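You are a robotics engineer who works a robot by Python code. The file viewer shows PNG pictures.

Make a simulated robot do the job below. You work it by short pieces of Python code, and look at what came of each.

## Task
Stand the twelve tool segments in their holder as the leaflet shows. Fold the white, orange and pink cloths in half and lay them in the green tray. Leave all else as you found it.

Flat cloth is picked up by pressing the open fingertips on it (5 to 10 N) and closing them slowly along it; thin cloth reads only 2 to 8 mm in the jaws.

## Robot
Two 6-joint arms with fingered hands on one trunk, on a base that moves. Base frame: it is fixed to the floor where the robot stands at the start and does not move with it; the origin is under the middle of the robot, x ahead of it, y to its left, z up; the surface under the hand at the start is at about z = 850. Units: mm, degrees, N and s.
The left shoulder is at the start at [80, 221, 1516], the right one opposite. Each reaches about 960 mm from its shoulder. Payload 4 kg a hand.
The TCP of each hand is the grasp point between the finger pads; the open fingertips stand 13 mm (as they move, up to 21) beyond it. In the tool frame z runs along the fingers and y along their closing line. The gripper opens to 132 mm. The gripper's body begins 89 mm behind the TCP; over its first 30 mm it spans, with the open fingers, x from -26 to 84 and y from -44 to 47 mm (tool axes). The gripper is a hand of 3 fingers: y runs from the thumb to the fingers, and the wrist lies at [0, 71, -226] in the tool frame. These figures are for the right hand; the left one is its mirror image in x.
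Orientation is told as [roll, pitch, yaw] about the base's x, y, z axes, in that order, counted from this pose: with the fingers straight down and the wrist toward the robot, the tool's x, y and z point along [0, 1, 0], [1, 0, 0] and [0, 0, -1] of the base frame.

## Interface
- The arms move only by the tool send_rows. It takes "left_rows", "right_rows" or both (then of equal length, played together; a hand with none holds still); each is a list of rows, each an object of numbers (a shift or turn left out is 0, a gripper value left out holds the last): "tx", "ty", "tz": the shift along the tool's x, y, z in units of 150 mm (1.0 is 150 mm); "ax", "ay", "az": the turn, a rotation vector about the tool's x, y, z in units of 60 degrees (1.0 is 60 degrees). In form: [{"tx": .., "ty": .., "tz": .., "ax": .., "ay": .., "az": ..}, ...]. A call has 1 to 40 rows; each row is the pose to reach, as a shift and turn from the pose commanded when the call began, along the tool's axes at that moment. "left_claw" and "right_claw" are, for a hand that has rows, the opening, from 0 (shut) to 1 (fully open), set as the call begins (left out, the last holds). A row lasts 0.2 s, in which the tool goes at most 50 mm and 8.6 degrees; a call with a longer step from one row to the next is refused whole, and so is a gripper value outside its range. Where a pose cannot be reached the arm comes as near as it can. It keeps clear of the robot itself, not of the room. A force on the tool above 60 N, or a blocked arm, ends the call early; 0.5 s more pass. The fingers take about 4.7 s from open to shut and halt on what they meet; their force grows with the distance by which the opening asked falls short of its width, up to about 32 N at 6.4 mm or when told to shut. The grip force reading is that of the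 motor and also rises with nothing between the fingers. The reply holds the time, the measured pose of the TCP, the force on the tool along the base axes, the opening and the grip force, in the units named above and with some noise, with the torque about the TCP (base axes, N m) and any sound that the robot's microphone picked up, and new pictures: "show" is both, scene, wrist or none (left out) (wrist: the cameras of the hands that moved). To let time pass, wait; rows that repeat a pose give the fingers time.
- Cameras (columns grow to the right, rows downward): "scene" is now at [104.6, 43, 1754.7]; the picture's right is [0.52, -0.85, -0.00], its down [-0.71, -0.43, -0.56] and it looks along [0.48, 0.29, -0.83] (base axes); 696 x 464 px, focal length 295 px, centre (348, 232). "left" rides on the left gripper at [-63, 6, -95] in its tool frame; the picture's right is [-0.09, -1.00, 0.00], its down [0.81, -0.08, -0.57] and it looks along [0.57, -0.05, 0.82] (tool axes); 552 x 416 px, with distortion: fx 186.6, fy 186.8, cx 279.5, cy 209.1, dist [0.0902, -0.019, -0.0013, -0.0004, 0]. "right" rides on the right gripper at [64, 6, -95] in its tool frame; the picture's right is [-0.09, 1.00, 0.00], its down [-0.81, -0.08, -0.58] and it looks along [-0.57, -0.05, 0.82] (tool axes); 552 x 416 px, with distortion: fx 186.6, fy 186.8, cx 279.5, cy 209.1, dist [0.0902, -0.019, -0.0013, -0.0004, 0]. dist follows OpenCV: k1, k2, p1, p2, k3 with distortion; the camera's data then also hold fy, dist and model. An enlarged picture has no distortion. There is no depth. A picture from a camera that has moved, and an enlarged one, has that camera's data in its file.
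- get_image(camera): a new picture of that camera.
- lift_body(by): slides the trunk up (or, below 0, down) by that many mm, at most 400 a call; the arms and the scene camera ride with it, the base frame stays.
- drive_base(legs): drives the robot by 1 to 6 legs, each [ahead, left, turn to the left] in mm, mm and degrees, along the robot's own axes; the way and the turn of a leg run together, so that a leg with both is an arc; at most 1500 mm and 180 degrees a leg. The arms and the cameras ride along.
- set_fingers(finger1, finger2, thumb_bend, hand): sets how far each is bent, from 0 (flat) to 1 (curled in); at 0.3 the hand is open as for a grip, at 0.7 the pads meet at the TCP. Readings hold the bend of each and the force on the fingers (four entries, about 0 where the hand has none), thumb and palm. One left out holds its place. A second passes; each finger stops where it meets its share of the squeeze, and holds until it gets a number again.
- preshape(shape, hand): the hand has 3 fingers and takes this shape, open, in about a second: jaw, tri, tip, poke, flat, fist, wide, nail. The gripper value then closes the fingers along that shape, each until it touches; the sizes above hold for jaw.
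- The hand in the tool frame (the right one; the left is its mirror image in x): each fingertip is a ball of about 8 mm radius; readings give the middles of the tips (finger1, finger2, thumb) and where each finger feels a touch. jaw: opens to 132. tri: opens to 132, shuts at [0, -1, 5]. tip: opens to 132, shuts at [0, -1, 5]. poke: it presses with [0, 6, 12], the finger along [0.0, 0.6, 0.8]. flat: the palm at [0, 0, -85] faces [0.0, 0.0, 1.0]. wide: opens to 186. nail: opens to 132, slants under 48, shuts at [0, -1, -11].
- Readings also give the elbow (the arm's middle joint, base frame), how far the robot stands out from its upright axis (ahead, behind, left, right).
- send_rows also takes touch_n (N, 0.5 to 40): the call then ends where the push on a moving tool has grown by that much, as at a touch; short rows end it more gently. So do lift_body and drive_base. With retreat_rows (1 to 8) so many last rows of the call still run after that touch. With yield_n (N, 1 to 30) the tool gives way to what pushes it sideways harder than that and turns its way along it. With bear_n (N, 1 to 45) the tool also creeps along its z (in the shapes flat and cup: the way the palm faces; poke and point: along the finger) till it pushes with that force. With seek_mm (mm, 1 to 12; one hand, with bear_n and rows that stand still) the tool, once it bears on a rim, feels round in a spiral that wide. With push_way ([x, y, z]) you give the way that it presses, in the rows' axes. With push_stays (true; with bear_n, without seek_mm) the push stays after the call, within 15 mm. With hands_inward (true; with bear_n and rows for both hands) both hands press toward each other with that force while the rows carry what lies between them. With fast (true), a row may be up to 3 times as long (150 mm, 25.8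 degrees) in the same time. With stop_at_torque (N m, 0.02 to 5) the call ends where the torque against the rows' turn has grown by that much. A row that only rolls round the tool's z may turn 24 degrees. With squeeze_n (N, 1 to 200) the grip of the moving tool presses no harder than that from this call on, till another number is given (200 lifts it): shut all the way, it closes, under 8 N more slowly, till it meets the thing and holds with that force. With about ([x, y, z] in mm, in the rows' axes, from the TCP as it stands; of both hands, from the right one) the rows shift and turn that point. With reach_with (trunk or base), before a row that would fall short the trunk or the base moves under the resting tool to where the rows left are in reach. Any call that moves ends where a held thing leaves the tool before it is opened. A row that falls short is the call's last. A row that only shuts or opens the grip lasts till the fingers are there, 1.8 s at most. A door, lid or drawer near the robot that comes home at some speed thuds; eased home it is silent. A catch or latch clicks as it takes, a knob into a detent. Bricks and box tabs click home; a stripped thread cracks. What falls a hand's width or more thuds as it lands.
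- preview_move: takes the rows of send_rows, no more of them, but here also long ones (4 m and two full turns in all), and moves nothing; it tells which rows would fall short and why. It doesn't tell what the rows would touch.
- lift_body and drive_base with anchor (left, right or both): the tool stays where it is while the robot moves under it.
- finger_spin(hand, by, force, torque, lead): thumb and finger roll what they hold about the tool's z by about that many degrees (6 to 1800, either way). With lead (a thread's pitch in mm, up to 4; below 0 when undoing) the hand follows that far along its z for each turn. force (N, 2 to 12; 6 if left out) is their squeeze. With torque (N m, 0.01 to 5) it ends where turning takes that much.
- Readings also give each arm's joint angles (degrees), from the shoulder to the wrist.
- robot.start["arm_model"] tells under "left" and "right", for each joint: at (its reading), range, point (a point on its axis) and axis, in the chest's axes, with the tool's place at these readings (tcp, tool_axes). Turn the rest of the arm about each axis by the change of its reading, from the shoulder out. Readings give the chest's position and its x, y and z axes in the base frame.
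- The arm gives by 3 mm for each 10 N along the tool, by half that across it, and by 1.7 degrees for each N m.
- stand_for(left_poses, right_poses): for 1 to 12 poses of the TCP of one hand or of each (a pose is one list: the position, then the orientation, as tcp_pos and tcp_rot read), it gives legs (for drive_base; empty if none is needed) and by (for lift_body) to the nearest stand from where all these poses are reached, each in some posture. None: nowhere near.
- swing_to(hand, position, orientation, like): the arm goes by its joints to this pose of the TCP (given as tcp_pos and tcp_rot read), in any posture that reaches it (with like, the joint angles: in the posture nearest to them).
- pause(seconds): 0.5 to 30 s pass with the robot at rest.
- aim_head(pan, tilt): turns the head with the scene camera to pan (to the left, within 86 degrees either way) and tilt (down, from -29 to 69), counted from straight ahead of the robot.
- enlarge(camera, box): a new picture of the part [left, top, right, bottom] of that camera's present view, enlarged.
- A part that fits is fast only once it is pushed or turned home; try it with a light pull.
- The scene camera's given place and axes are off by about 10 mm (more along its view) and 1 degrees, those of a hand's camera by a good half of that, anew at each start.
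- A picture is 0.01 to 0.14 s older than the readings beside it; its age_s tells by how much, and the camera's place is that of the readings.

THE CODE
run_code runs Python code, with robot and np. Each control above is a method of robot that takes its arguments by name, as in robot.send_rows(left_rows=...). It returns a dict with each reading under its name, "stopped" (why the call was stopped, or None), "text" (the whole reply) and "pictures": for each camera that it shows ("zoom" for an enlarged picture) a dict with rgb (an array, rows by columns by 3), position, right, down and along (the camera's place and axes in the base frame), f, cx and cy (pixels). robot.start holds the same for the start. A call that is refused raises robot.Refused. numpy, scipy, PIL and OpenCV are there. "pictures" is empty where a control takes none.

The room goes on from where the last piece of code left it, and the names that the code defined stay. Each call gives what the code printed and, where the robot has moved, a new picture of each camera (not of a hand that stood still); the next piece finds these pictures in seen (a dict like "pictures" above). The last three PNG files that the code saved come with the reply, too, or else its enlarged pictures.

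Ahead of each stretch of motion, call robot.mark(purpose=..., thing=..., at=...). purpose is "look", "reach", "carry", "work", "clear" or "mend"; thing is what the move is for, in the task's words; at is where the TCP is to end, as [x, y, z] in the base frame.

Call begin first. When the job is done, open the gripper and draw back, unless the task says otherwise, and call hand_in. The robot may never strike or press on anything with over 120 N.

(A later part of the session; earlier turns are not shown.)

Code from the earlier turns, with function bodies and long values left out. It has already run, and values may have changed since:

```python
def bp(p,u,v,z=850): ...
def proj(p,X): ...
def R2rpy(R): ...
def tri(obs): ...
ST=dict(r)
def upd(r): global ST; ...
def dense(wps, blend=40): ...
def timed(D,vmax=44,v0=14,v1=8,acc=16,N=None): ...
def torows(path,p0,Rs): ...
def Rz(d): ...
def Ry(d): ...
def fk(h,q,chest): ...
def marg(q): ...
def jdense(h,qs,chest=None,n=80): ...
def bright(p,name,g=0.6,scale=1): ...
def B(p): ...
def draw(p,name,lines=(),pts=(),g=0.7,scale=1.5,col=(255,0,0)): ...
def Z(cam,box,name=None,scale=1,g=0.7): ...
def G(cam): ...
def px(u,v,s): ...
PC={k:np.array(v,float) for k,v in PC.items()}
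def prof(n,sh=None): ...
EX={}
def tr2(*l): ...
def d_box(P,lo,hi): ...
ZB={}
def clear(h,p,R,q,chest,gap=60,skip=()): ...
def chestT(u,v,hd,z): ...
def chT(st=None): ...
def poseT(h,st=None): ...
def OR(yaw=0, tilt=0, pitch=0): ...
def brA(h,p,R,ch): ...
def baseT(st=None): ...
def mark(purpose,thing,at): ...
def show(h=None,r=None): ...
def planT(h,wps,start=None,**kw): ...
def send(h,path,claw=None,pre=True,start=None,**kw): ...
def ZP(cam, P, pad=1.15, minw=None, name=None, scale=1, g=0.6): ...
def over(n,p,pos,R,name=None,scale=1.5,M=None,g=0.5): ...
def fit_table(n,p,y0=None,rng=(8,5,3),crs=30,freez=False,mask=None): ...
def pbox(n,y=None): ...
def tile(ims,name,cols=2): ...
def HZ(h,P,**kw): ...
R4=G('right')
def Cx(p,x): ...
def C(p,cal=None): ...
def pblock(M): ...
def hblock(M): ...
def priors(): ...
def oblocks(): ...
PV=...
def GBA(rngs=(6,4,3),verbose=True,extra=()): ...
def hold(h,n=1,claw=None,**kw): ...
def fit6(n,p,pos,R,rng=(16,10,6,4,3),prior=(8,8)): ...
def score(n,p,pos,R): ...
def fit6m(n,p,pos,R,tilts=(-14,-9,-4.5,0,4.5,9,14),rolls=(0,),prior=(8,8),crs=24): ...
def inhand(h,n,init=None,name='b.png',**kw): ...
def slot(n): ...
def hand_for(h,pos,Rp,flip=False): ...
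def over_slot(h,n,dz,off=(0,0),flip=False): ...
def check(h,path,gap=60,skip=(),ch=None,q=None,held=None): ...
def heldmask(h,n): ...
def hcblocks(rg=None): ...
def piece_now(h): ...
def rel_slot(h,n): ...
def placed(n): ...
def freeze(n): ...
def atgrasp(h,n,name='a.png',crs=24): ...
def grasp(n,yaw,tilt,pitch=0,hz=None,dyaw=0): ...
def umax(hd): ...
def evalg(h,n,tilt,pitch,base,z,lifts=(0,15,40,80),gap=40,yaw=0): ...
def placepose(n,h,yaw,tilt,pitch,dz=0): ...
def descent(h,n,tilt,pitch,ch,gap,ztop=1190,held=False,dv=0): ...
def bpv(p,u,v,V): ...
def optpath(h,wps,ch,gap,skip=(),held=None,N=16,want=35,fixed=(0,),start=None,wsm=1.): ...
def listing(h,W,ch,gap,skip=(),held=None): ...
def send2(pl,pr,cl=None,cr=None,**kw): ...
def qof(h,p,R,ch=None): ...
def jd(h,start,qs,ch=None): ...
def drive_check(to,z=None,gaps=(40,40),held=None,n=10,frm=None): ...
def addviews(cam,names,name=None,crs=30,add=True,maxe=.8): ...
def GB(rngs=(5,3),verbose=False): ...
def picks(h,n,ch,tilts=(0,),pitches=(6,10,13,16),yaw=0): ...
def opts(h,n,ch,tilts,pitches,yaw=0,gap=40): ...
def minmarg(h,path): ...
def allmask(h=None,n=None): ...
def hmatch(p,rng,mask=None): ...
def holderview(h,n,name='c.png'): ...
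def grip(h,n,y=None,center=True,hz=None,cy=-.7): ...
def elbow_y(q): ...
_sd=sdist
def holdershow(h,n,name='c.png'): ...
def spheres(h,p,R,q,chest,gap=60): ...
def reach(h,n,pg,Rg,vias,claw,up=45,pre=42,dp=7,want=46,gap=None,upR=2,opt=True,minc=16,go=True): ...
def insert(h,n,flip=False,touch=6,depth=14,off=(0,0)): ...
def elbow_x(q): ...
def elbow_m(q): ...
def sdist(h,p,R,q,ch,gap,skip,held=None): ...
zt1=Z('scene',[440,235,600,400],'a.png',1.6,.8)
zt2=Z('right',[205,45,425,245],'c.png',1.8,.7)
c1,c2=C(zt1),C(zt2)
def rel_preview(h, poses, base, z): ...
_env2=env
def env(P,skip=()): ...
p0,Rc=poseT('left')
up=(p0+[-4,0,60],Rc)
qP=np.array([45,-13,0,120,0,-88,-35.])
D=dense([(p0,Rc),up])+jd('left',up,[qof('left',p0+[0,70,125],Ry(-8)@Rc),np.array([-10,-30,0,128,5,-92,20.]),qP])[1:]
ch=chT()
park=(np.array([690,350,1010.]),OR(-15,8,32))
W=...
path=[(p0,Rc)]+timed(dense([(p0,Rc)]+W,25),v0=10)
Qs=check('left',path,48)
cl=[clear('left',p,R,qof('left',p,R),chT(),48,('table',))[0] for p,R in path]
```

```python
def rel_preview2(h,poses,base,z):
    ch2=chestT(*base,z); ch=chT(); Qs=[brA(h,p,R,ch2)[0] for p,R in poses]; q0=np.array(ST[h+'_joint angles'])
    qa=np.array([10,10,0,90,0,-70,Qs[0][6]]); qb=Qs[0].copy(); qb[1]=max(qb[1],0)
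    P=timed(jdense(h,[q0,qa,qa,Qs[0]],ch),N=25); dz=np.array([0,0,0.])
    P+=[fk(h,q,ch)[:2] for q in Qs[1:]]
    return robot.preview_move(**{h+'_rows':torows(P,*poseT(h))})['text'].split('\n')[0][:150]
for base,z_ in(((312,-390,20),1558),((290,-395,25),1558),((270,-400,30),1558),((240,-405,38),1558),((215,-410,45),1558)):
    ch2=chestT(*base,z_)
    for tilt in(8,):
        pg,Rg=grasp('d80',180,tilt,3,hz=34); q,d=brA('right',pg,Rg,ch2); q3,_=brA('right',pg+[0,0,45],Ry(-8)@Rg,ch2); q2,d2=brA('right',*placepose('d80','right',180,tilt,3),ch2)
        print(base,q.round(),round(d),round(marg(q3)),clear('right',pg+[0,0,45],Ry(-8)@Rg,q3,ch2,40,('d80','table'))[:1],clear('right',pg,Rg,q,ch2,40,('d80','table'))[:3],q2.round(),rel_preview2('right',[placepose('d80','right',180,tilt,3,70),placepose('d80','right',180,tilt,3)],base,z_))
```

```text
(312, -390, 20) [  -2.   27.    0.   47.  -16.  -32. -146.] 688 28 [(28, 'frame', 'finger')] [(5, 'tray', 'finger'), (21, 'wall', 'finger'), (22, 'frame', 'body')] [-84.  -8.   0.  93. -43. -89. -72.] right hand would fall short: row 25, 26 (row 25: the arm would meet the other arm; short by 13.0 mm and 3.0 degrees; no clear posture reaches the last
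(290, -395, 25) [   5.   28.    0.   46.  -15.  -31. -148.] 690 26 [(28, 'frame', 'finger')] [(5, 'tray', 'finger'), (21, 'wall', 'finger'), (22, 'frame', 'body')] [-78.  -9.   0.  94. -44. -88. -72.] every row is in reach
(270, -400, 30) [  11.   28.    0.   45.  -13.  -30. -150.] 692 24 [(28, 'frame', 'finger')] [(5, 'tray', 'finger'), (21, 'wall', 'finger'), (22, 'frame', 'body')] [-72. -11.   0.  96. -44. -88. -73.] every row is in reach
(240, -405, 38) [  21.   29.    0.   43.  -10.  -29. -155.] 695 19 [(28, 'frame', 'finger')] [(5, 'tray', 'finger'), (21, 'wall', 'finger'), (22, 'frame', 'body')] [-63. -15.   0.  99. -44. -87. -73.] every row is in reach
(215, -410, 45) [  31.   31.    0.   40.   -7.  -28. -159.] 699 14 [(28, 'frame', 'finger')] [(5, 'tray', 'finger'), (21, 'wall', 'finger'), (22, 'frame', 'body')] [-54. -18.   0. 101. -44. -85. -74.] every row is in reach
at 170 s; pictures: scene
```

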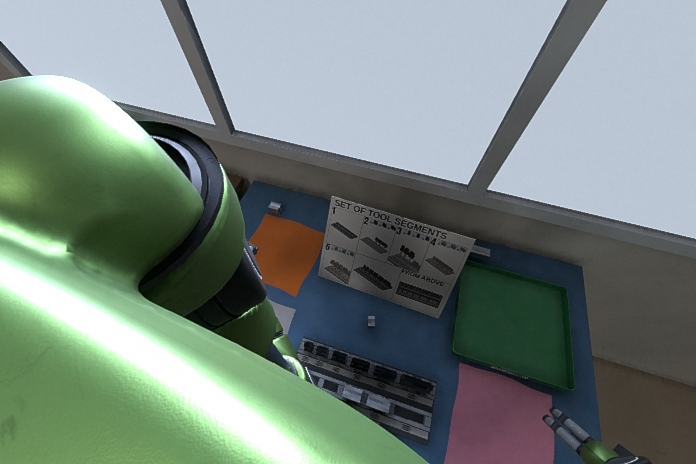

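```python
R2_=(255,-398,34); l,m=drive_check(R2_,gaps=(50,50),n=20); assert m>40
pg,Rg=grasp('d80',180,8,3,hz=34); mark('reach','die 80',pg)
r=upd(robot.drive_base(legs=[l])); show()
r=upd(robot.aim_head(pan=0,tilt=60))
ch=chT(); b=(pg+[-4,-4,36],Ry(-5)@Rg)
D=jd('right',poseT('right'),[qof('right',b[0]+[-60,-30,50],Ry(-8)@b[1]),qof('right',*b)])
path=timed(D,v1=6,acc=9); check('right',path,42,skip=('table',)); print([p.round().astype(int).tolist() for p,R in path])
cl=[clear('right',p,R,qof('right',p,R),ch,44,('table',))[0] for p,R in path]; print([c_[0] for c_ in cl]); assert min(c_[0] for c_ in cl)>11
r=send('right',path,claw=0.315)
y,z=atgrasp('right','d80'); zr=Z('right',[200,40,420,240],'b.png',1.6,.6)
```

```text
drive [-113. -340.   54.] [(126, 'right', 'tray', 'tip', np.float64(0.5)), (131, 'left', 'table', 'tip', np.float64(0.0)), (159, 'right', 'table', 'tip', np.float64(0.0)), (201, 'left', 'p20', 'cam', np.float64(0.2)), (205, 'left', 'leaf', 'tip', np.float64(0.0))]
t 172.7 stopped None base [ 255.1 -400.    34.5] chestz 1558.0
left [ 136.4  136.6 1010.6] z [ 0.195  0.513 -0.836] y [0.696 0.528 0.486] F [-1.6 -0.6 -0.5] M [ 0.11 -0.22 -0.11] gap 50.0 grip 0.2 q [ 69. -21.   0. 124. -16. -95. -59.]
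right [ 757.1 -487.8 1032.7] z [ 0.166  0.479 -0.862] y [-0.518  0.786  0.337] F [0.5 0.4 0.1] M [-0.04  0.08 -0.02] gap 50.0 grip 0.1 q [  34.  -22.    0.  128.   -8.  -78. -112.]
right n 13 dmax 658 margin 18.8 qend [  16.   21.    0.   61.  -12.  -34. -153.] min [  16.  -21.    0.   61.  -12.  -76. -153.] max [  34.   21.    0.  126.   -8.  -34. -114.] maxstep 8.0
  clear [(20, 'd80', 'tip', 12), (24, 'tray', 'tip', 12), (29, 'frame', 'body', 12), (30, 'wall', 'finger', 12), (65, 'leaf', 'wrist', 12), (208, 'stand', 'tip', 4), (285, 'holder', 'tip', 0)]
[[765, -484, 1028], [779, -480, 1021], [797, -475, 1011], [821, -467, 1000], [846, -457, 990], [872, -445, 979], [900, -431, 970], [929, -415, 960], [960, -395, 951], [987, -377, 943], [1006, -363, 935], [1020, -353, 929], [1027, -349, 925]]
[151, 145, 137, 128, 119, 108, 89, 69, 57, 43, 32, 26, 21]
t 177.4 stopped None base [ 255.1 -400.    34.5] chestz 1558.0
right [1027.  -349.2  925.2] z [ 0.138  0.137 -0.981] y [-0.99  -0.009 -0.141] F [-0.5  0.   0.6] M [-0.03 -0.04 -0.02] gap 41.1 grip 0.1 q [  16.   21.    0.   61.  -13.  -34. -153.]
seen [1030.9 -344.4    0.4  850.6] was [1031.3 -344.4    0.7] e 0.3 grip point in tool [ 1.2  2.3 44. ] tips [[12.2, 27.9, 5.5], [-11.8, 29.3, 5.0], [0.2, -29.8, 3.7]]
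at 177 s; pictures: scene, right, left, a.png, b.png
```

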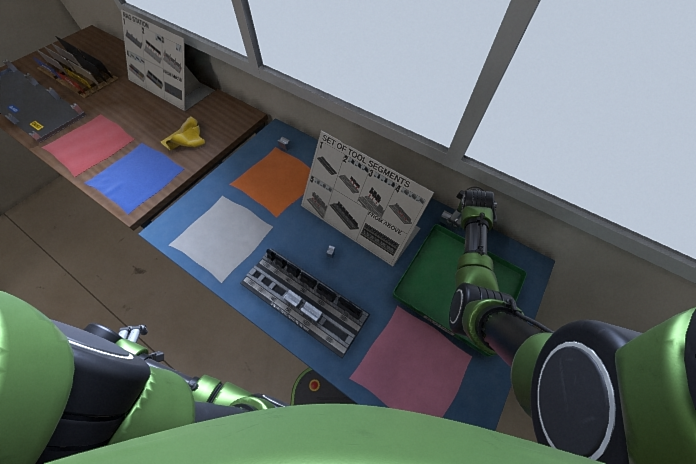

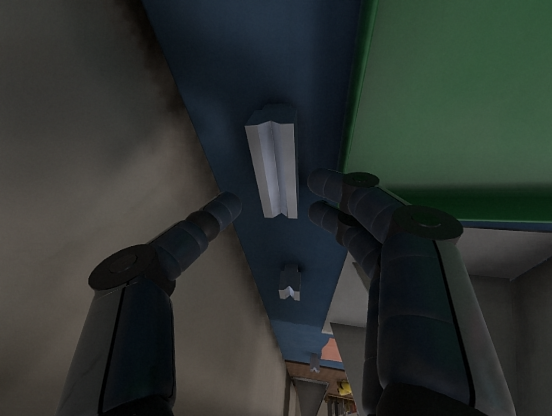

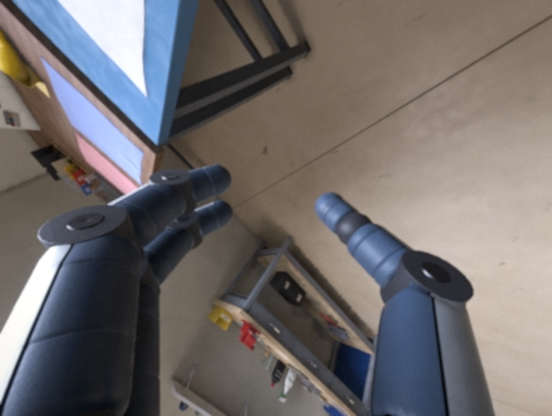

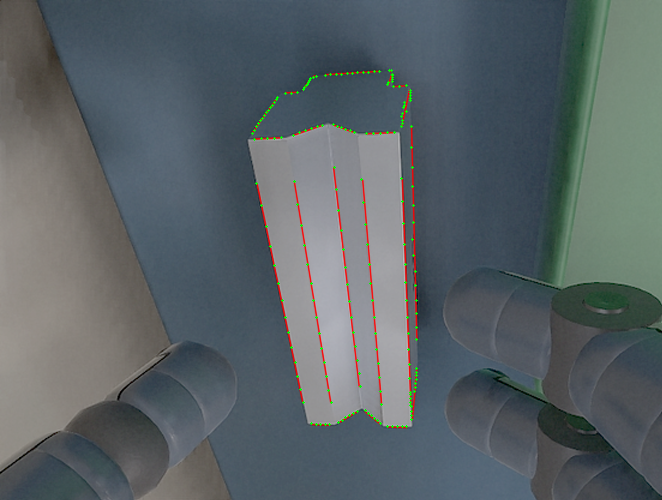

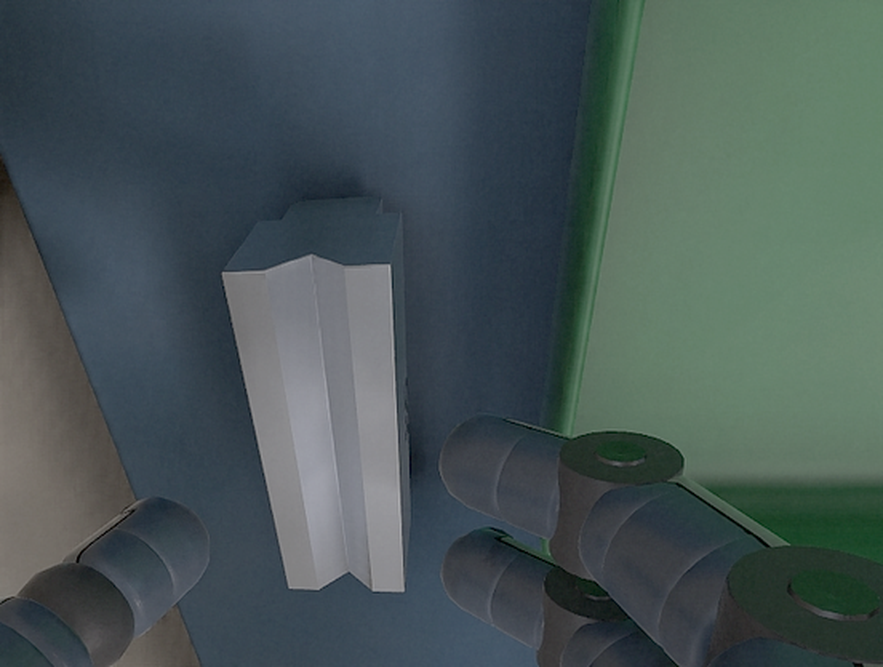

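```python
c=C(zr); print('rim foot',bp(c,*px(556,300,1.6),851).round(1),'rim top outer/inner',bp(c,*px(584,300,1.6),883).round(1),bp(c,*px(596,300,1.6),883).round(1))
S6=G('scene'); zWh=Z('scene',[160,185,285,290]); zOr=Z('scene',[220,138,320,222]); zPk=Z('scene',[340,298,485,425])
PV.append(('d80',z)); PC['d80']=y[:3].copy(); addviews('right',['d30'])
pg,Rg=grasp('d80',180,8,3,hz=34); pg=pg+Rg[:,1]*.3
path=planT('right',[(pg+[0,0,16],Ry(-.5)@Rg,10),(pg,Rg)],vmax=10,v0=8,v1=4); check('right',path,41,skip=('table',))
r=send('right',path)
y,z=atgrasp('right','d80',name=None); PV.append(('d80',z)); freeze('d80')
z=grip('right','d80',y,hz=34)
p0,Rc=poseT('right'); pe,Re=over_slot('right','d80',14); ch=chT()
a=(p0+[-3,-2,42],Ry(-6)@Rc); b=(pe+[-3,-8,60],Re)
W2=optpath('right',[a,(np.array([930,-390,965.]),OR(172,10,12)),(np.array([740,-380,980.]),OR(170,10,8)),(np.array([540,-310,985.]),OR(176,8,3)),b],ch,30,skip=('table',),held='d80',N=16,want=45)
path=timed(dense([(p0,Rc),(p0+[0,0,18],Ry(-1)@Rc)]+W2+[(pe+[0,0,25],Re),(pe,Re)],20),vmax=40,v0=6,v1=5,acc=6); Qs=check('right',path,30,held='d80'); print(minmarg('right',path),min(elbow_m(q) for q in Qs))
print([(p.round().astype(int).tolist(),int(_sd('right',p,R,qof('right',p,R),ch,30,(),'d80').min())) for p,R in path])
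print(robot.preview_move(right_rows=torows(path,*poseT('right')))['text'][:200])
```

```text
rim foot [ 982.1 -360.8  851. ] rim top outer/inner [ 982.1 -373.6  883. ] [ 980.  -373.6  883. ]
right d30 [1030.3 -142.6    0.1  850.5] model [1030.3 -143.3   -0.1] 0.41 215
right n 5 dmax 691 margin 18.8 qend [  17.   28.    0.   45.  -11.  -30. -152.] min [  16.   22.    0.   45.  -12.  -34. -153.] max [  17.   28.    0.   58.  -11.  -30. -152.] maxstep 4.0
  clear [(4, 'tray', 'finger', 4), (5, 'd80', 'tip', 3), (19, 'frame', 'body', 2), (22, 'wall', 'finger', 3), (63, 'leaf', 'wrist', 0)]
t 179.3 stopped None base [ 255.1 -400.    34.5] chestz 1558.0
right [1030.7 -344.8  888.2] z [ 0.045  0.141 -0.989] y [-0.999 -0.009 -0.047] F [0.  0.  0.3] M [-0.02 -0.01  0.  ] gap 41.1 grip 0.0 q [  17.   28.    0.   44.  -11.  -30. -153.]
seen [1030.9 -344.2    0.6  850.2] was [1030.9 -344.4    0.4] e 0.16 grip point in tool [0.3 0.1 7. ] tips [[12.2, 27.9, 5.5], [-11.8, 29.3, 5.0], [0.2, -29.8, 3.7]]
offset [-0.1  0.7 -0.7]
t 181.7 stopped None base [ 255.1 -400.    34.5] chestz 1558.0
right [1029.9 -344.4  887.8] z [ 0.045  0.141 -0.989] y [-0.999 -0.01  -0.047] F [ 1.1  1.2 -2. ] M [0.06 0.03 0.02] gap 26.5 grip 31.9 q [  17.   28.    0.   45.  -11.  -30. -153.]
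  >> right_touch: [[11.8, 15.0, 5.1], [-12.2, 15.0, 4.8], [0.0, -15.0, 3.6]]
  tips [[12.3, 20.0, 5.3], [-12.5, 19.9, 5.5], [0.1, -20.1, 2.4]] ff [14.8, 15.3, 0.0, 0.0, 30.9, 0.0]
piece [1030.6 -344.4  850.5] rot(u,v,z) [ 0.1  -2.43  0.53] e 0.1 162 [153, 153, 153, 153, 153, 153, 153] | in tool [ 5.3  1.1 37. ] [ 123.1 -122.9   -8.3]
right n 23 dmax 684 margin 18.5 qend [-65. -14.   0. 104. -41. -89. -78.] min [ -66.  -22.    0.   49.  -42.  -96. -153.] max [ 17.  27.   0. 124. -11. -32. -78.] maxstep 9.0
  clear [(8, 'table*', 'held', 0), (12, 'tray', 'tip', 0), (13, 'holder*', 'held', 22), (18, 'd60*', 'held', 21), (20, 'frame', 'body', 0), (23, 'wall', 'finger', 0), (26, 'tray*', 'held', 3)]
18.543444965209886 74.6208570642622
[([1030, -344, 897], 11), ([1029, -345, 911], 18), ([1024, -346, 929], 30), ([1004, -347, 946], 30), ([978, -347, 963], 44), ([945, -347, 979], 50), ([909, -346, 994], 49), ([872, -344, 1004], 45), ([834, -341, 1011], 41), ([796, -336, 1016], 43), ([758, -328, 1017], 64), ([720, -318, 1017], 92), ([683, -308, 1015], 97), ([646, -296, 1012], 94), ([609, -283, 1007], 71), ([573, -270, 1002], 48), ([537, -256, 995], 41), ([504, -244, 988], 45), ([477, -233, 981], 56), ([469, -225, 960], 35), ([470, -222, 942], 23), ([471, -222, 928], 22), ([471, -222, 920], 17)]
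every row is in reach
right fingertips at the last pose, as now bent (base frame): [[491.0, 128.0, 912.0], [475.0, 145.0, 916.0], [513.0, 164.0, 916.0]]
at 182 s; pictures: scene, right, a.png
```

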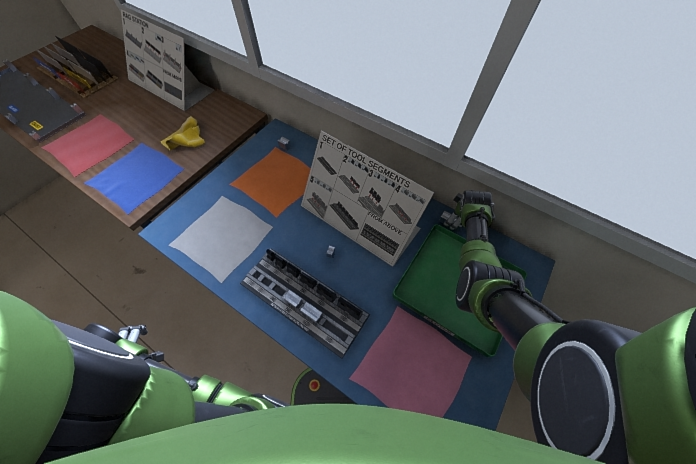

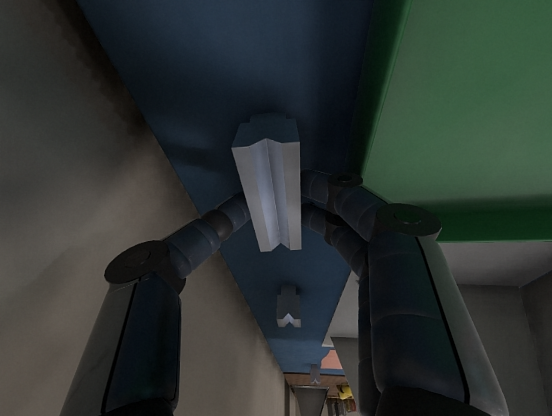

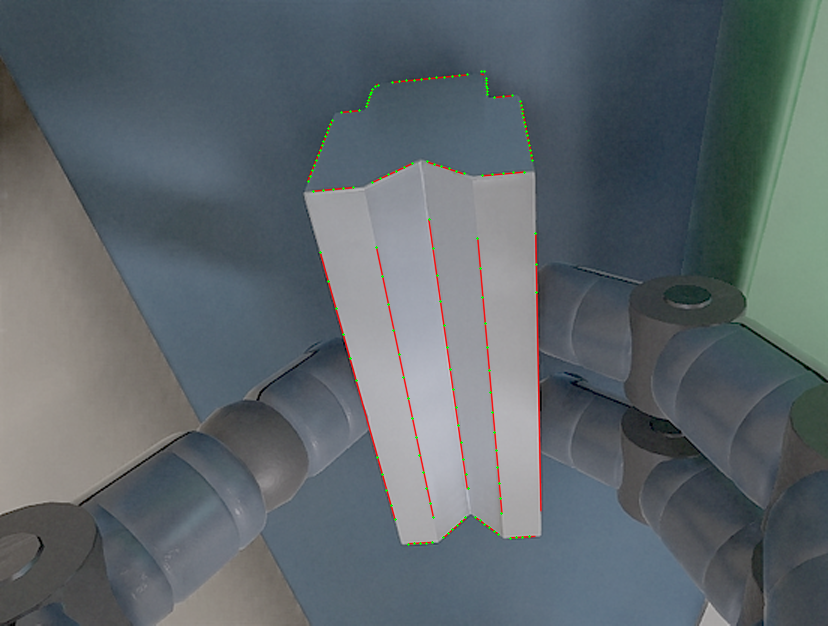

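```python
mark('carry','die 80',over_slot('right','d80',-11)[0])
r=send('right',path)
z=inhand('right','d80',tilts=(-6,-3,0,3,6)); rel_slot('right','d80'); zh9=holdershow('right','d80')
```

```text
t 187.7 stopped None base [ 255.1 -400.    34.5] chestz 1558.0
right [ 470.7 -222.2  919.6] z [ 0.006  0.139 -0.99 ] y [-1.    -0.016 -0.009] F [-0.2  0.3 -6.9] M [-0.04 -0.04 -0.03] gap 26.5 grip 32.1 q [-65. -14.   0. 103. -41. -89. -78.]
  >> right_touch: [[11.7, 15.2, 5.4], [-12.2, 15.2, 5.3], [0.0, -15.4, 3.1]]
piece [ 470.3 -223.   882.2] rot(u,v,z) [-0.92 -0.34  0.56] e 0.14 160 [140, 140, 140, 140, 140] | in tool [ 5.9  0.7 36.9] [ 122.9 -122.2   -9.4]
  vs slot [ 0.5  -1.08 13.17] rot [-0.92 -0.34 -0.23]
at 188 s; pictures: scene, right, b.png, c.png
```

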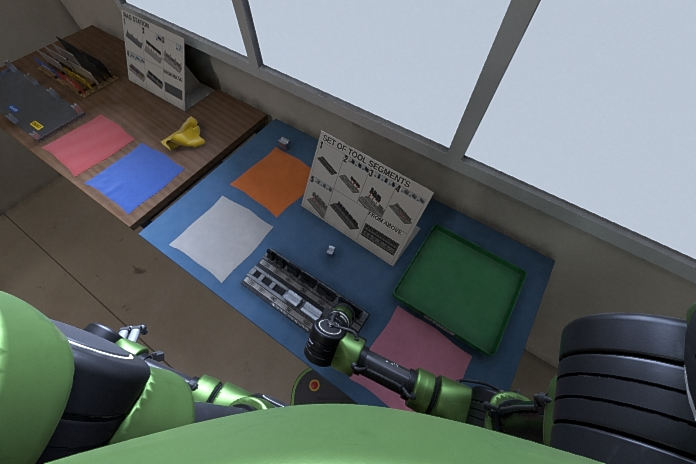

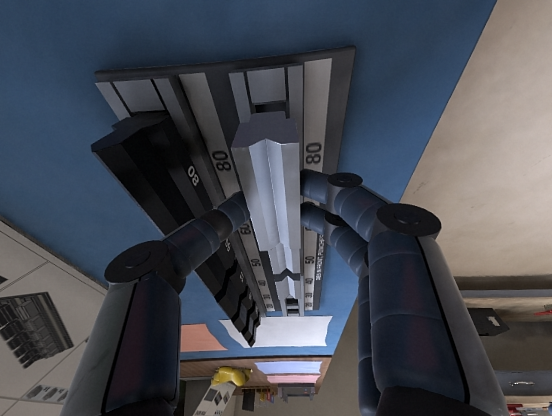

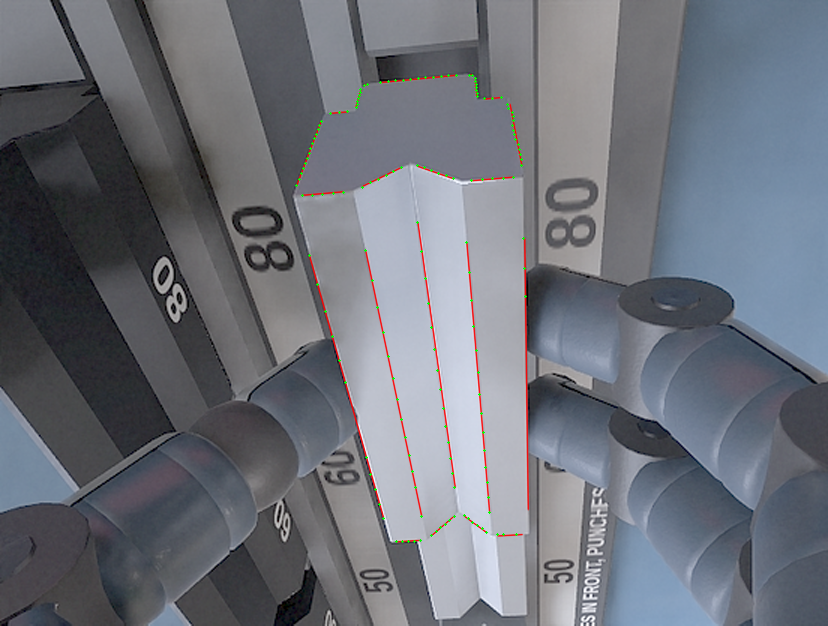

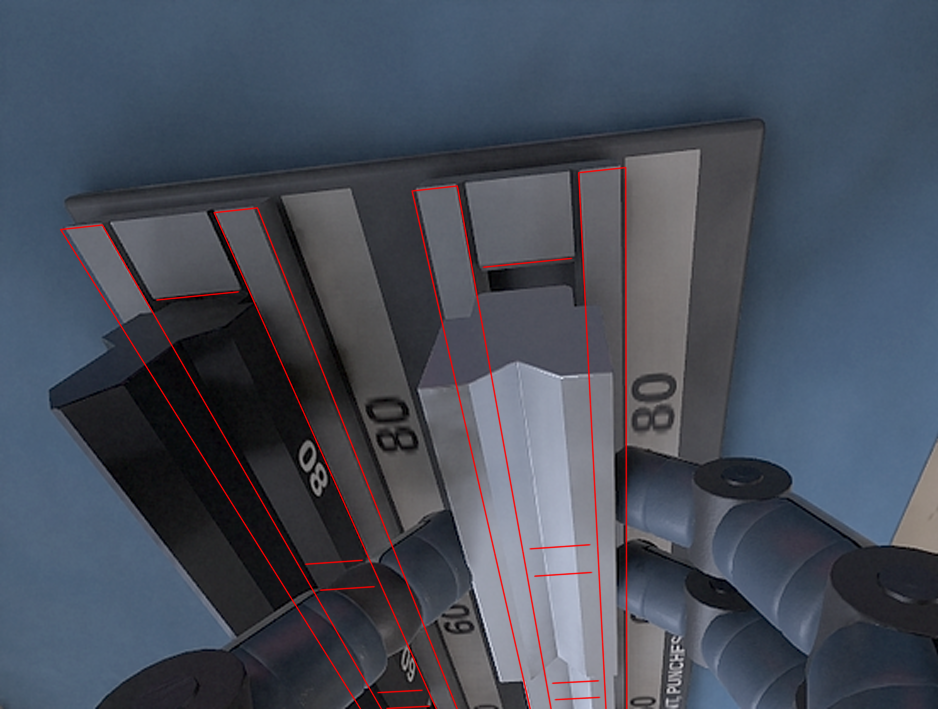

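```python
e=insert('right','d80',touch=8,off=(0,0))
zz=HZ('right',pbox('d80',np.r_[slot('d80')[0][:2],0]),pad=1.5); over('d80',zz,*piece_now('right'),'b.png')
assert e[2]<-9.5
placed('d80'); ch=chT()
for tilt in(28,33):
    pg,Rg=grasp('d20',180,tilt,0,hz=30); q,d=brA('right',pg,Rg,ch); pp=placepose('d20','right',180,tilt,0); q2,d2=brA('right',*pp,ch)
    print(tilt,q.round(),round(d),clear('right',pg,Rg,q,ch,46,('d20',))[:3],q2.round(),round(d2),clear('right',*pp,q2,ch,44,('d20',))[:4])
    P=planT('right',[(poseT('right')[0]+[0,0,70],poseT('right')[1]),(pp[0]+[0,0,70],pp[1]),pp]); print(robot.preview_move(right_rows=torows(P,*poseT('right')))['text'][:150])
```

```text
right n 6 dmax 525 margin 27.4 qend [-65. -14.   0.  99. -41. -85. -74.] min [-65. -15.   0.  99. -41. -88. -77.] max [-65. -14.   0. 103. -41. -85. -74.] maxstep 1.0
  clear [(-10, 'holder*', 'held', 4), (4, 'table*', 'held', 5), (13, 'p80', 'finger', 5), (18, 'd60*', 'held', 0), (27, 'table', 'tip', 5), (38, 'd60', 'tip', 2), (48, 'p80*', 'held', 0)]
t 189.8 stopped stopped in row 6 (right hand): the force on the tool changed by as much as was asked; the commanded pose now lies on the row's line, as far along as the tool got base [ 255.1 -400.    34.5] chestz 1557.9
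right [ 470.2 -221.9  895.9] z [-0.004  0.155 -0.988] y [-1.    -0.014  0.002] F [ 0.8 -0.2 -3.5] M [-0.06  0.03 -0.02] gap 26.2 grip 32.2 q [-65. -14.   0.  99. -41. -85. -75.]
  >> right_touch: [[11.5, 14.5, 4.2], [-10.3, 13.5, 5.1], [0.3, -15.6, 2.6]]
  vs slot [ -0.41  -0.16 -10.53] rot [-0.02  0.27 -0.32]
28 [ -28.    6.    0.   73.  -22.  -35. -110.] 623 [(15, 'table', 'tip'), (53, 'leaf', 'finger'), (60, 'holder', 'tip')] [-61.  31.   0.  37. -53. -57. -49.] 704 [(5, 'holder', 'tip'), (9, 'p30', 'finger'), (13, 'p20', 'finger'), (24, 'table', 'tip')]
every row is in reach
right fingertips at the last pose, as now bent (base frame): [[272.0, 362.0, 883.0], [257.0, 378.0, 894.0], [295.0, 398.0, 889.0
33 [ -26.    4.    0.   73.  -19.  -29. -111.] 623 [(15, 'table', 'tip'), (51, 'leaf', 'finger'), (61, 'holder', 'tip')] [-61.  28.   0.  41. -56. -55. -45.] 698 [(4, 'holder', 'tip'), (7, 'p30', 'finger'), (14, 'p20', 'finger'), (23, 'table', 'tip')]
every row is in reach
right fingertips at the last pose, as now bent (base frame): [[272.0, 363.0, 882.0], [258.0, 378.0, 895.0], [295.0, 398.0, 889.0
at 190 s; pictures: scene, right, b.png
```

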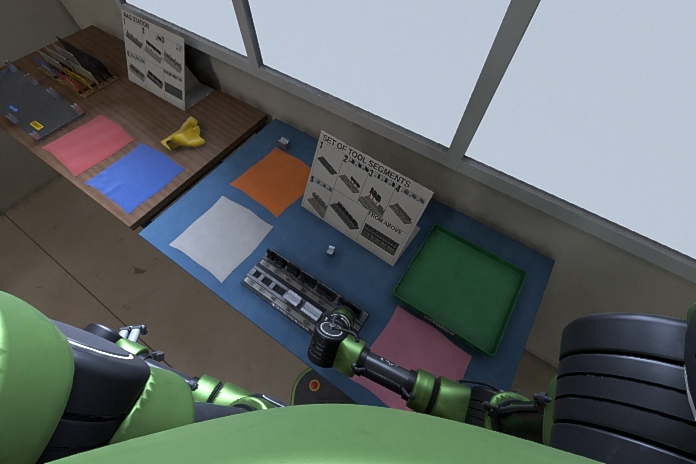

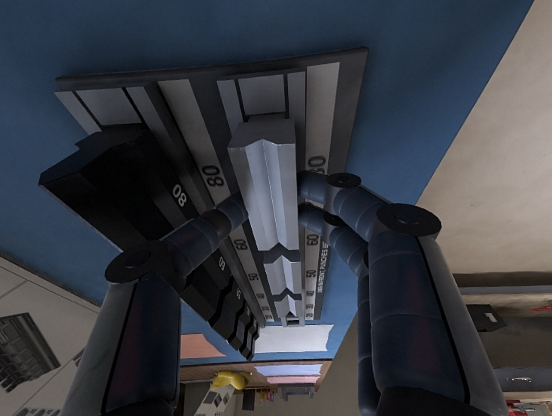

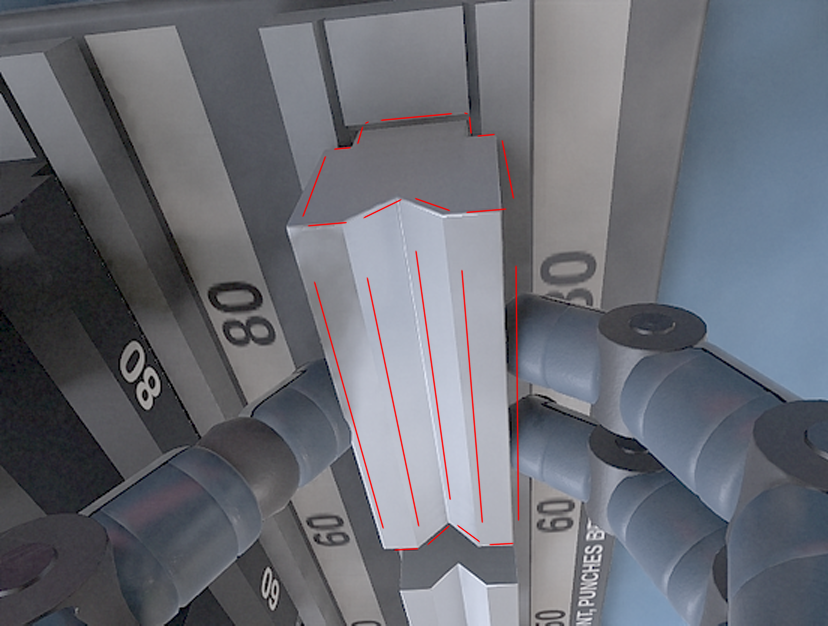

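```python
import inspect
print(PC.keys()); print(EX.keys())
show('right'); show('left'); print(baseT(), chT())
```

```text
dict_keys(['d40', 'd20', 'd30', 'p50_0', 'p50', 'p80_0', 'p80', 'p60_0', 'p60', 'p40_0', 'p40', 'p30_0', 'p30', 'p20_0', 'p20', 'd60_0', 'd60', 'd50_0', 'd50', 'd80_0', 'd80'])
dict_keys(['ho', 'hs', 'dl'])
t 189.8 stopped stopped in row 6 (right hand): the force on the tool changed by as much as was asked; the commanded pose now lies on the row's line, as far along as the tool got base [ 255.1 -400.    34.5] chestz 1557.9
right [ 470.2 -221.9  895.9] z [-0.004  0.155 -0.988] y [-1.    -0.014  0.002] F [ 0.8 -0.2 -3.5] M [-0.06  0.03 -0.02] gap 26.2 grip 32.2 q [-65. -14.   0.  99. -41. -85. -75.]
  >> right_touch: [[11.5, 14.5, 4.2], [-10.3, 13.5, 5.1], [0.3, -15.6, 2.6]]
t 189.8 stopped stopped in row 6 (right hand): the force on the tool changed by as much as was asked; the commanded pose now lies on the row's line, as far along as the tool got base [ 255.1 -400.    34.5] chestz 1557.9
left [ 135.8  138.9 1009.1] z [ 0.195  0.51  -0.838] y [0.696 0.53  0.485] F [-0.9 -0.3 -0.6] M [ 0.06 -0.12 -0.07] gap 50.0 grip 0.1 q [ 69. -21.   0. 124. -16. -95. -59.]
  >> right_touch: [[11.5, 14.5, 4.2], [-10.3, 13.5, 5.1], [0.3, -15.6, 2.6]]
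(np.float64(255.0538794432332), np.float64(-400.0086481327081), 34.5) (array([ 260.14421861, -396.60915825, 1557.8945247 ]), array([[ 0.82485194, -0.56534858,  0.00051836],
       [ 0.56534808,  0.824852  ,  0.00085785],
       [-0.00091255, -0.00041455,  0.9999995 ]]))
at 190 s; pictures: none, as the robot has not moved
```

```python
import dis, types
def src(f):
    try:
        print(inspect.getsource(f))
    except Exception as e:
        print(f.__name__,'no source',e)
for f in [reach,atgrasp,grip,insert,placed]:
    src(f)
print(PC['d20'],PC['d30'],PC['d40'],PC['d80'],PC['d80_0'])
print(ZB if 'ZB' in globals() else None)
```

```text
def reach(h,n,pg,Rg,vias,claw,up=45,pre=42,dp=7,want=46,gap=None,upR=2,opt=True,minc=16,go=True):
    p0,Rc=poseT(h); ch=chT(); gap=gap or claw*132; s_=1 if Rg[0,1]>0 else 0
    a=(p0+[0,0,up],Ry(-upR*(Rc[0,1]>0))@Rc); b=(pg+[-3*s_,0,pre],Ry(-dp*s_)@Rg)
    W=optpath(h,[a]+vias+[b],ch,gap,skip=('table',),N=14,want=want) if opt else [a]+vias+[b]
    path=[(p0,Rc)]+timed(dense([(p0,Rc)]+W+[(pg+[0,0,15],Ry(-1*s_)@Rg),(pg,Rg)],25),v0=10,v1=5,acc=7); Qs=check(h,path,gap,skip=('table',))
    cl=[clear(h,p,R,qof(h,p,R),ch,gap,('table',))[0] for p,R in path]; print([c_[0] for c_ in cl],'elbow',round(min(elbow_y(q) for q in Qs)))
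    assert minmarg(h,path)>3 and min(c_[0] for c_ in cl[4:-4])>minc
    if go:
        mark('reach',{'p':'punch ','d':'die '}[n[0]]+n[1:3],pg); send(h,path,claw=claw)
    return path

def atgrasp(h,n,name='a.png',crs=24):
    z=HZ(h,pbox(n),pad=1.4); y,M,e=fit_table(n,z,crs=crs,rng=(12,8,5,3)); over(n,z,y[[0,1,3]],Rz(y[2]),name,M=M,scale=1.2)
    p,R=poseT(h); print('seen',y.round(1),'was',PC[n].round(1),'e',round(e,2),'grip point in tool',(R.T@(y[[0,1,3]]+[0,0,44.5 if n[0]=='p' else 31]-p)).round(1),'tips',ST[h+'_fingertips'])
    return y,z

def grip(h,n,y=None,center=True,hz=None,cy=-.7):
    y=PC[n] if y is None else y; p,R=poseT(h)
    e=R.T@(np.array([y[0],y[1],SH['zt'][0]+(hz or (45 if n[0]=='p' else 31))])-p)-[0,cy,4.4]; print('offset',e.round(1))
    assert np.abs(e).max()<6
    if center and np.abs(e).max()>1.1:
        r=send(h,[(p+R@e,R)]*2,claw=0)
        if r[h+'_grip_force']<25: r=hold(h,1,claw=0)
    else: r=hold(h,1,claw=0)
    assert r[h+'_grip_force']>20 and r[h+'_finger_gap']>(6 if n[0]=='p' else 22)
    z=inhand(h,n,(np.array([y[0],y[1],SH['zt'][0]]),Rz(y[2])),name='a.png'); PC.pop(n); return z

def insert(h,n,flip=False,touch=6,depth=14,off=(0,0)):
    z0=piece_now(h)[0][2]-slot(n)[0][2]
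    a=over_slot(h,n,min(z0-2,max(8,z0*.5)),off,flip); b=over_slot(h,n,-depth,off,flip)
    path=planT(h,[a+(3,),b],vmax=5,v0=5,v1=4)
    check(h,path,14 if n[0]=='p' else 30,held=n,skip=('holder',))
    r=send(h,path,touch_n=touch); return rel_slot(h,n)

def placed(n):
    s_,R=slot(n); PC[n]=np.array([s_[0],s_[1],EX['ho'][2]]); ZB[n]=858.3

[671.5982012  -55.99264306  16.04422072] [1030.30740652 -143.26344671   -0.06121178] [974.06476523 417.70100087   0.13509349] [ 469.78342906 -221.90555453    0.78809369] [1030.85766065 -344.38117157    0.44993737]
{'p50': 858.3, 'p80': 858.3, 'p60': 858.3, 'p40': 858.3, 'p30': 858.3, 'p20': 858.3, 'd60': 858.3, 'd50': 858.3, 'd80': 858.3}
at 190 s; pictures: none, as the robot has not moved
```

```python
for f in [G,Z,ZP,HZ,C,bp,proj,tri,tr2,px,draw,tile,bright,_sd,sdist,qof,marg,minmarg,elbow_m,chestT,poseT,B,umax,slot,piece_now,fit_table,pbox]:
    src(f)
r=robot.get_image(camera='scene')
from PIL import Image
Image.fromarray(r['pictures']['scene']['rgb']).resize((1392,928)).save('s.png')
```

```text
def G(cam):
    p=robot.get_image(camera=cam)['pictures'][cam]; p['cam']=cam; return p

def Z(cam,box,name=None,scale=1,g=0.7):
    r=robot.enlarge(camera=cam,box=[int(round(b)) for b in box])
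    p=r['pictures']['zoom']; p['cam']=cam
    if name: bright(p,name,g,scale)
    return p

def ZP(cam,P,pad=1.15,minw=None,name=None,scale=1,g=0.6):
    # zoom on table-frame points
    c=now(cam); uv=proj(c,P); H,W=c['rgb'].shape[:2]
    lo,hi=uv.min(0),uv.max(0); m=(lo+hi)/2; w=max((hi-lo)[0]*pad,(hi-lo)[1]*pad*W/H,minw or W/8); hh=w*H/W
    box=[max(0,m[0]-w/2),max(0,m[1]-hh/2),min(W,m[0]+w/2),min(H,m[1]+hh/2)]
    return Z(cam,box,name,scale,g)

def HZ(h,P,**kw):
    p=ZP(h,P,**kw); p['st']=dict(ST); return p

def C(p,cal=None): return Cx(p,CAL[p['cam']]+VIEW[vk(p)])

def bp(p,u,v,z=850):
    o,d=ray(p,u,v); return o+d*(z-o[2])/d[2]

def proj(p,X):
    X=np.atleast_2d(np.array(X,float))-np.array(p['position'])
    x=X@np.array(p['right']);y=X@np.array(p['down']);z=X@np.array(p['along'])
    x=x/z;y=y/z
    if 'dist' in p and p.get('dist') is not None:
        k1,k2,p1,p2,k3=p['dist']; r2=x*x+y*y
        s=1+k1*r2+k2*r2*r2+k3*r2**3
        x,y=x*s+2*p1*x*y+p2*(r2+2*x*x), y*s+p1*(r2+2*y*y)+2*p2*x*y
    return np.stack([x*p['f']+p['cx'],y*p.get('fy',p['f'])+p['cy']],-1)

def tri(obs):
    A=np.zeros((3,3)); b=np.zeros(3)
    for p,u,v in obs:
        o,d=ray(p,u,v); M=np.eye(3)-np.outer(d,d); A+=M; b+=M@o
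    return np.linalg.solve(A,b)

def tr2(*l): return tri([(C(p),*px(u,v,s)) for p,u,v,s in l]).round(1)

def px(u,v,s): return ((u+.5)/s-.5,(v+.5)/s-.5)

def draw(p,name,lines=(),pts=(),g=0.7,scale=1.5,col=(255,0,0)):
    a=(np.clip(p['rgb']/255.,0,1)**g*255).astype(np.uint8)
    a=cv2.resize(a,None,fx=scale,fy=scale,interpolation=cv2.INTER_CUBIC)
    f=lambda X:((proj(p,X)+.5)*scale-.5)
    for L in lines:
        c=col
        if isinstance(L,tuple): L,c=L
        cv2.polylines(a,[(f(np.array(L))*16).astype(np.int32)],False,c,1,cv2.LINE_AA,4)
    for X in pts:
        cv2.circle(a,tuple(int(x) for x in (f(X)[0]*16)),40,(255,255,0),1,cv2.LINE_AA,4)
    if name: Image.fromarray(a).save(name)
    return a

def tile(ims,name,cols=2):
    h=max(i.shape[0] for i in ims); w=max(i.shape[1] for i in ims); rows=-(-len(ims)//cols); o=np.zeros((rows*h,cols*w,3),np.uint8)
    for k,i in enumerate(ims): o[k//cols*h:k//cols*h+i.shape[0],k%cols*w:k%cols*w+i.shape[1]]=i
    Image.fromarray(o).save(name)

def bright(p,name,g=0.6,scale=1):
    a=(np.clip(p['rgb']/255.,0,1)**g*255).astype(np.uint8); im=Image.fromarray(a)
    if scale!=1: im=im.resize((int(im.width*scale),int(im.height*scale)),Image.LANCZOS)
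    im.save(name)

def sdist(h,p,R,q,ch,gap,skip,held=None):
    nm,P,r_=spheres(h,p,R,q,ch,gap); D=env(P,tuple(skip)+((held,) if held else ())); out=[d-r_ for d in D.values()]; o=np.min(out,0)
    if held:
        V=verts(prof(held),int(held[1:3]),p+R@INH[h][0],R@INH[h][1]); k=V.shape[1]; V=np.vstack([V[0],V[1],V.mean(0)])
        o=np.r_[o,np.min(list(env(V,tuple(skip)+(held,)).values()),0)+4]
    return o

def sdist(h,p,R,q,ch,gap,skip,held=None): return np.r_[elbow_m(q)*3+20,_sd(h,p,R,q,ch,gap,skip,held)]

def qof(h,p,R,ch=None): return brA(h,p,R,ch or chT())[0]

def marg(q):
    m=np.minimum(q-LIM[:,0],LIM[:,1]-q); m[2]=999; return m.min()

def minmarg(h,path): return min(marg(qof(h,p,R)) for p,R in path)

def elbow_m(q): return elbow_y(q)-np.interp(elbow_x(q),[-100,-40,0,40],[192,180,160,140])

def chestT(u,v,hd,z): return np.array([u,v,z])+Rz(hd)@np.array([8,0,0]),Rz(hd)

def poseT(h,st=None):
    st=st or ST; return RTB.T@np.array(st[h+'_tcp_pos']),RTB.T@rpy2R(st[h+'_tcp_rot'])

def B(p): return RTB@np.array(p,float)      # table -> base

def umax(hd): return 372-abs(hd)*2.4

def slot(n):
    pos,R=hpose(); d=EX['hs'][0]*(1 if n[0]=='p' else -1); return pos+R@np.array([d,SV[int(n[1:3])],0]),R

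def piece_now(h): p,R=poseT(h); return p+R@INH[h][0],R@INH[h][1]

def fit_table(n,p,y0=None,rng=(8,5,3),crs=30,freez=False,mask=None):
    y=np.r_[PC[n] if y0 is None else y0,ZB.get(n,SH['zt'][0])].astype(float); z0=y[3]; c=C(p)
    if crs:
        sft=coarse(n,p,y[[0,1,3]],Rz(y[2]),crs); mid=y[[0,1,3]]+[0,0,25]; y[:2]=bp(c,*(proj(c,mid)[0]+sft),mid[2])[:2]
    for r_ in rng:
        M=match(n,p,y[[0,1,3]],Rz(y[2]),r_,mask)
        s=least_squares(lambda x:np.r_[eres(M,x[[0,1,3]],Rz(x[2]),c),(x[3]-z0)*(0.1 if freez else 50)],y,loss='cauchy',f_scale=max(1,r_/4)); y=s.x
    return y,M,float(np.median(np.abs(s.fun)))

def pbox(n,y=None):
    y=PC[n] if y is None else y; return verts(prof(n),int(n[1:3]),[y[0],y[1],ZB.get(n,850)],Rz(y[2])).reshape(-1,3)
at 190 s; pictures: s.png
```

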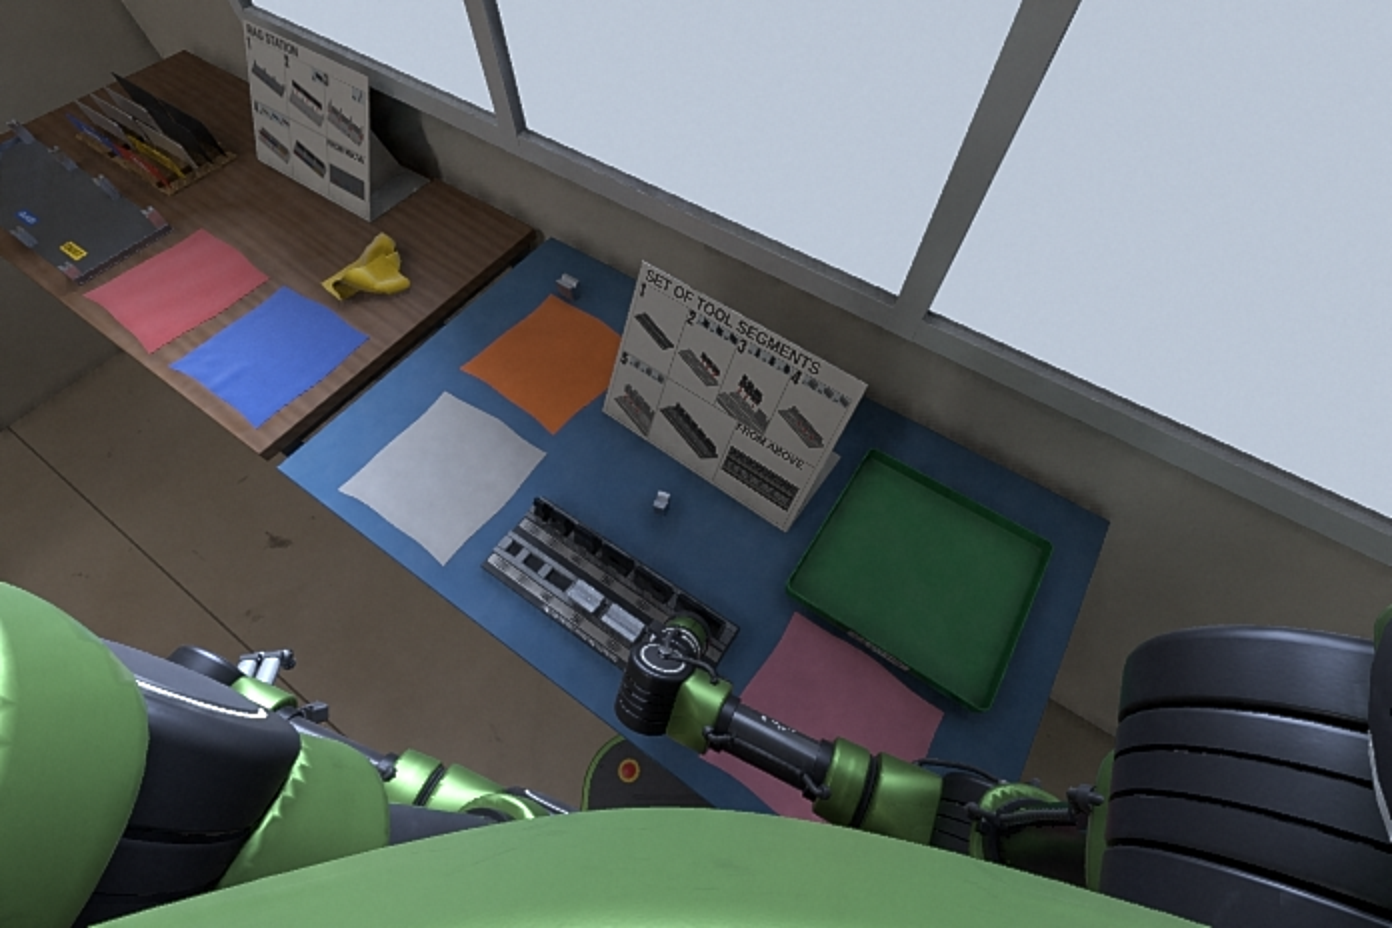

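```python
h='right'; ch=chT()
print(poseT(h)[0], R2rpy(poseT(h)[1]))
for t in (22,26,30):
  for pt_ in (-6,0,6):
    pg,Rg=grasp('d20',180,t,pt_,hz=31)
    q,d=brA(h,pg,Rg,ch)
    s_,Rs=slot('d20'); Rp=Rs@OR(180,t,pt_); pp=s_+[0,0,-11+31]-Rp[:,2]*4.4
    q2,d2=brA(h,pp,Rp,ch); q3,d3=brA(h,pp+[0,0,30],Rp,ch)
    print(t,pt_,'pick',q.round(),round(d),round(marg(q)),clear(h,pg,Rg,q,ch,48,('d20','table'))[:1],'place',q2.round(),round(d2),round(marg(q2)),round(marg(q3)),clear(h,pp,Rp,q2,ch,44,('d20','table','holder'))[:2])
print(prof('d20'))
```

```text
[ 470.18066038 -221.91134853  895.9       ] [  -8.9   -0.1 -179.2]
22 -6 pick [ -28.   10.    0.   70.  -17.  -44. -116.] 631 56 [(49, 'leaf', 'finger')] place [-58.  35.   0.  33. -43. -57. -58.] 709 31 44 [(4, 'p30', 'finger'), (5, 'p20', 'finger')]
22 0 pick [ -30.    8.    0.   72.  -26.  -41. -110.] 625 62 [(56, 'leaf', 'finger')] place [-61.  37.   0.  28. -51. -59. -52.] 714 26 41 [(12, 'p20', 'finger'), (12, 'p30', 'finger')]
22 6 pick [ -32.    6.    0.   73.  -37.  -38. -101.] 622 71 [(55, 'p50', 'finger')] place [-63.  44.   0.  12. -61. -59. -41.] 721 10 36 [(17, 'p20', 'finger'), (19, 'p30', 'finger')]
26 -6 pick [ -26.    9.    0.   71.  -15.  -40. -117.] 628 55 [(47, 'leaf', 'finger')] place [-59.  31.   0.  38. -44. -56. -56.] 702 36 48 [(2, 'p30', 'finger'), (7, 'p20', 'finger')]
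26 0 pick [ -29.    6.    0.   73.  -24.  -37. -110.] 622 62 [(54, 'leaf', 'finger')] place [-61.  33.   0.  35. -52. -58. -51.] 707 33 45 [(10, 'p30', 'finger'), (13, 'p20', 'finger')]
26 6 pick [ -31.    5.    0.   74.  -35.  -34. -101.] 620 71 [(56, 'p50', 'finger')] place [-63.  36.   0.  28. -60. -60. -44.] 714 26 41 [(17, 'p20', 'finger'), (17, 'p30', 'finger')]
30 -6 pick [ -25.    7.    0.   72.  -11.  -36. -118.] 627 54 [(46, 'leaf', 'finger')] place [-59.  28.   0.  42. -46. -54. -53.] 696 40 48 [(0, 'p30', 'finger'), (8, 'p20', 'finger')]
30 0 pick [ -27.    5.    0.   73.  -21.  -32. -110.] 621 62 [(53, 'leaf', 'finger')] place [-61.  30.   0.  39. -54. -57. -48.] 702 37 46 [(8, 'p30', 'finger'), (13, 'p20', 'finger')]
30 6 pick [ -29.    3.    0.   74.  -33.  -29. -100.] 619 69 [(57, 'p50', 'finger')] place [-63.  32.   0.  33. -61. -59. -42.] 709 31 44 [(15, 'p30', 'finger'), (17, 'p20', 'finger')]
[[ -8.73050644   0.        ]
 [ -9.93050644   1.2       ]
 [ -9.93050644  12.93824151]
 [-14.97919584  12.93824151]
 [-14.97919584  41.68479457]
 [ -7.03614373  41.68479457]
 [  0.          34.81618663]
 [  7.03614373  41.68479457]
 [ 14.97919584  41.68479457]
 [ 14.97919584  12.93824151]
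 [  9.93050644  12.93824151]
 [  9.93050644   1.2       ]
 [  8.73050644   0.        ]]
at 190 s; pictures: none, as the robot has not moved
```

```python
pg,Rg=grasp('d20',180,30,4,hz=30.5)
p0,Rc=poseT(h)
via=[(np.array([560,-165,975.]),Rz(8)@OR(180,20,3))]
path=reach(h,'d20',pg,Rg,via,0.35,up=55,pre=45,go=False)
for p,R in path: print(p.round(),R2rpy(R).round())
```

```text
right n 14 dmax 620 margin 23.8 qend [ -29.    4.    0.   74.  -29.  -30. -104.] min [ -65.  -15.    0.   74.  -41.  -91. -110.] max [-29.   4.   0. 112. -24. -30. -75.] maxstep 9.0
  clear [(8, 'd20', 'tip', 11), (8, 'd80', 'tip', 0), (11, 'holder', 'tip', 0), (12, 'p80', 'finger', 0), (40, 'd60', 'tip', 0), (42, 'p60', 'tip', 7), (51, 'p50', 'tip', 8)]
[8, 8, 19, 38, 41, 51, 48, 42, 47, 45, 24, 8, 8, 8] elbow 190
[ 470. -222.  896.] [  -9.   -0. -179.]
[ 470. -222.  909.] [  -9.   -0. -179.]
[ 470. -222.  930.] [  -9.   -0. -179.]
[ 474. -217.  955.] [  -9.    0. -179.]
[ 495. -197.  972.] [ -12.    1. -177.]
[ 525. -172.  983.] [ -15.    1. -174.]
[ 560. -145.  985.] [ -19.    2. -172.]
[ 594. -120.  979.] [ -22.    2. -169.]
[626. -95. 964.] [ -25.    3. -167.]
[650. -75. 947.] [ -28.    4. -165.]
[669. -61. 930.] [ -30.    4. -164.]
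[672. -58. 909.] [ -30.    4. -164.]
[672. -58. 894.] [ -30.    4. -164.]
[672. -58. 885.] [ -30.    4. -164.]
at 190 s; pictures: none, as the robot has not moved
```

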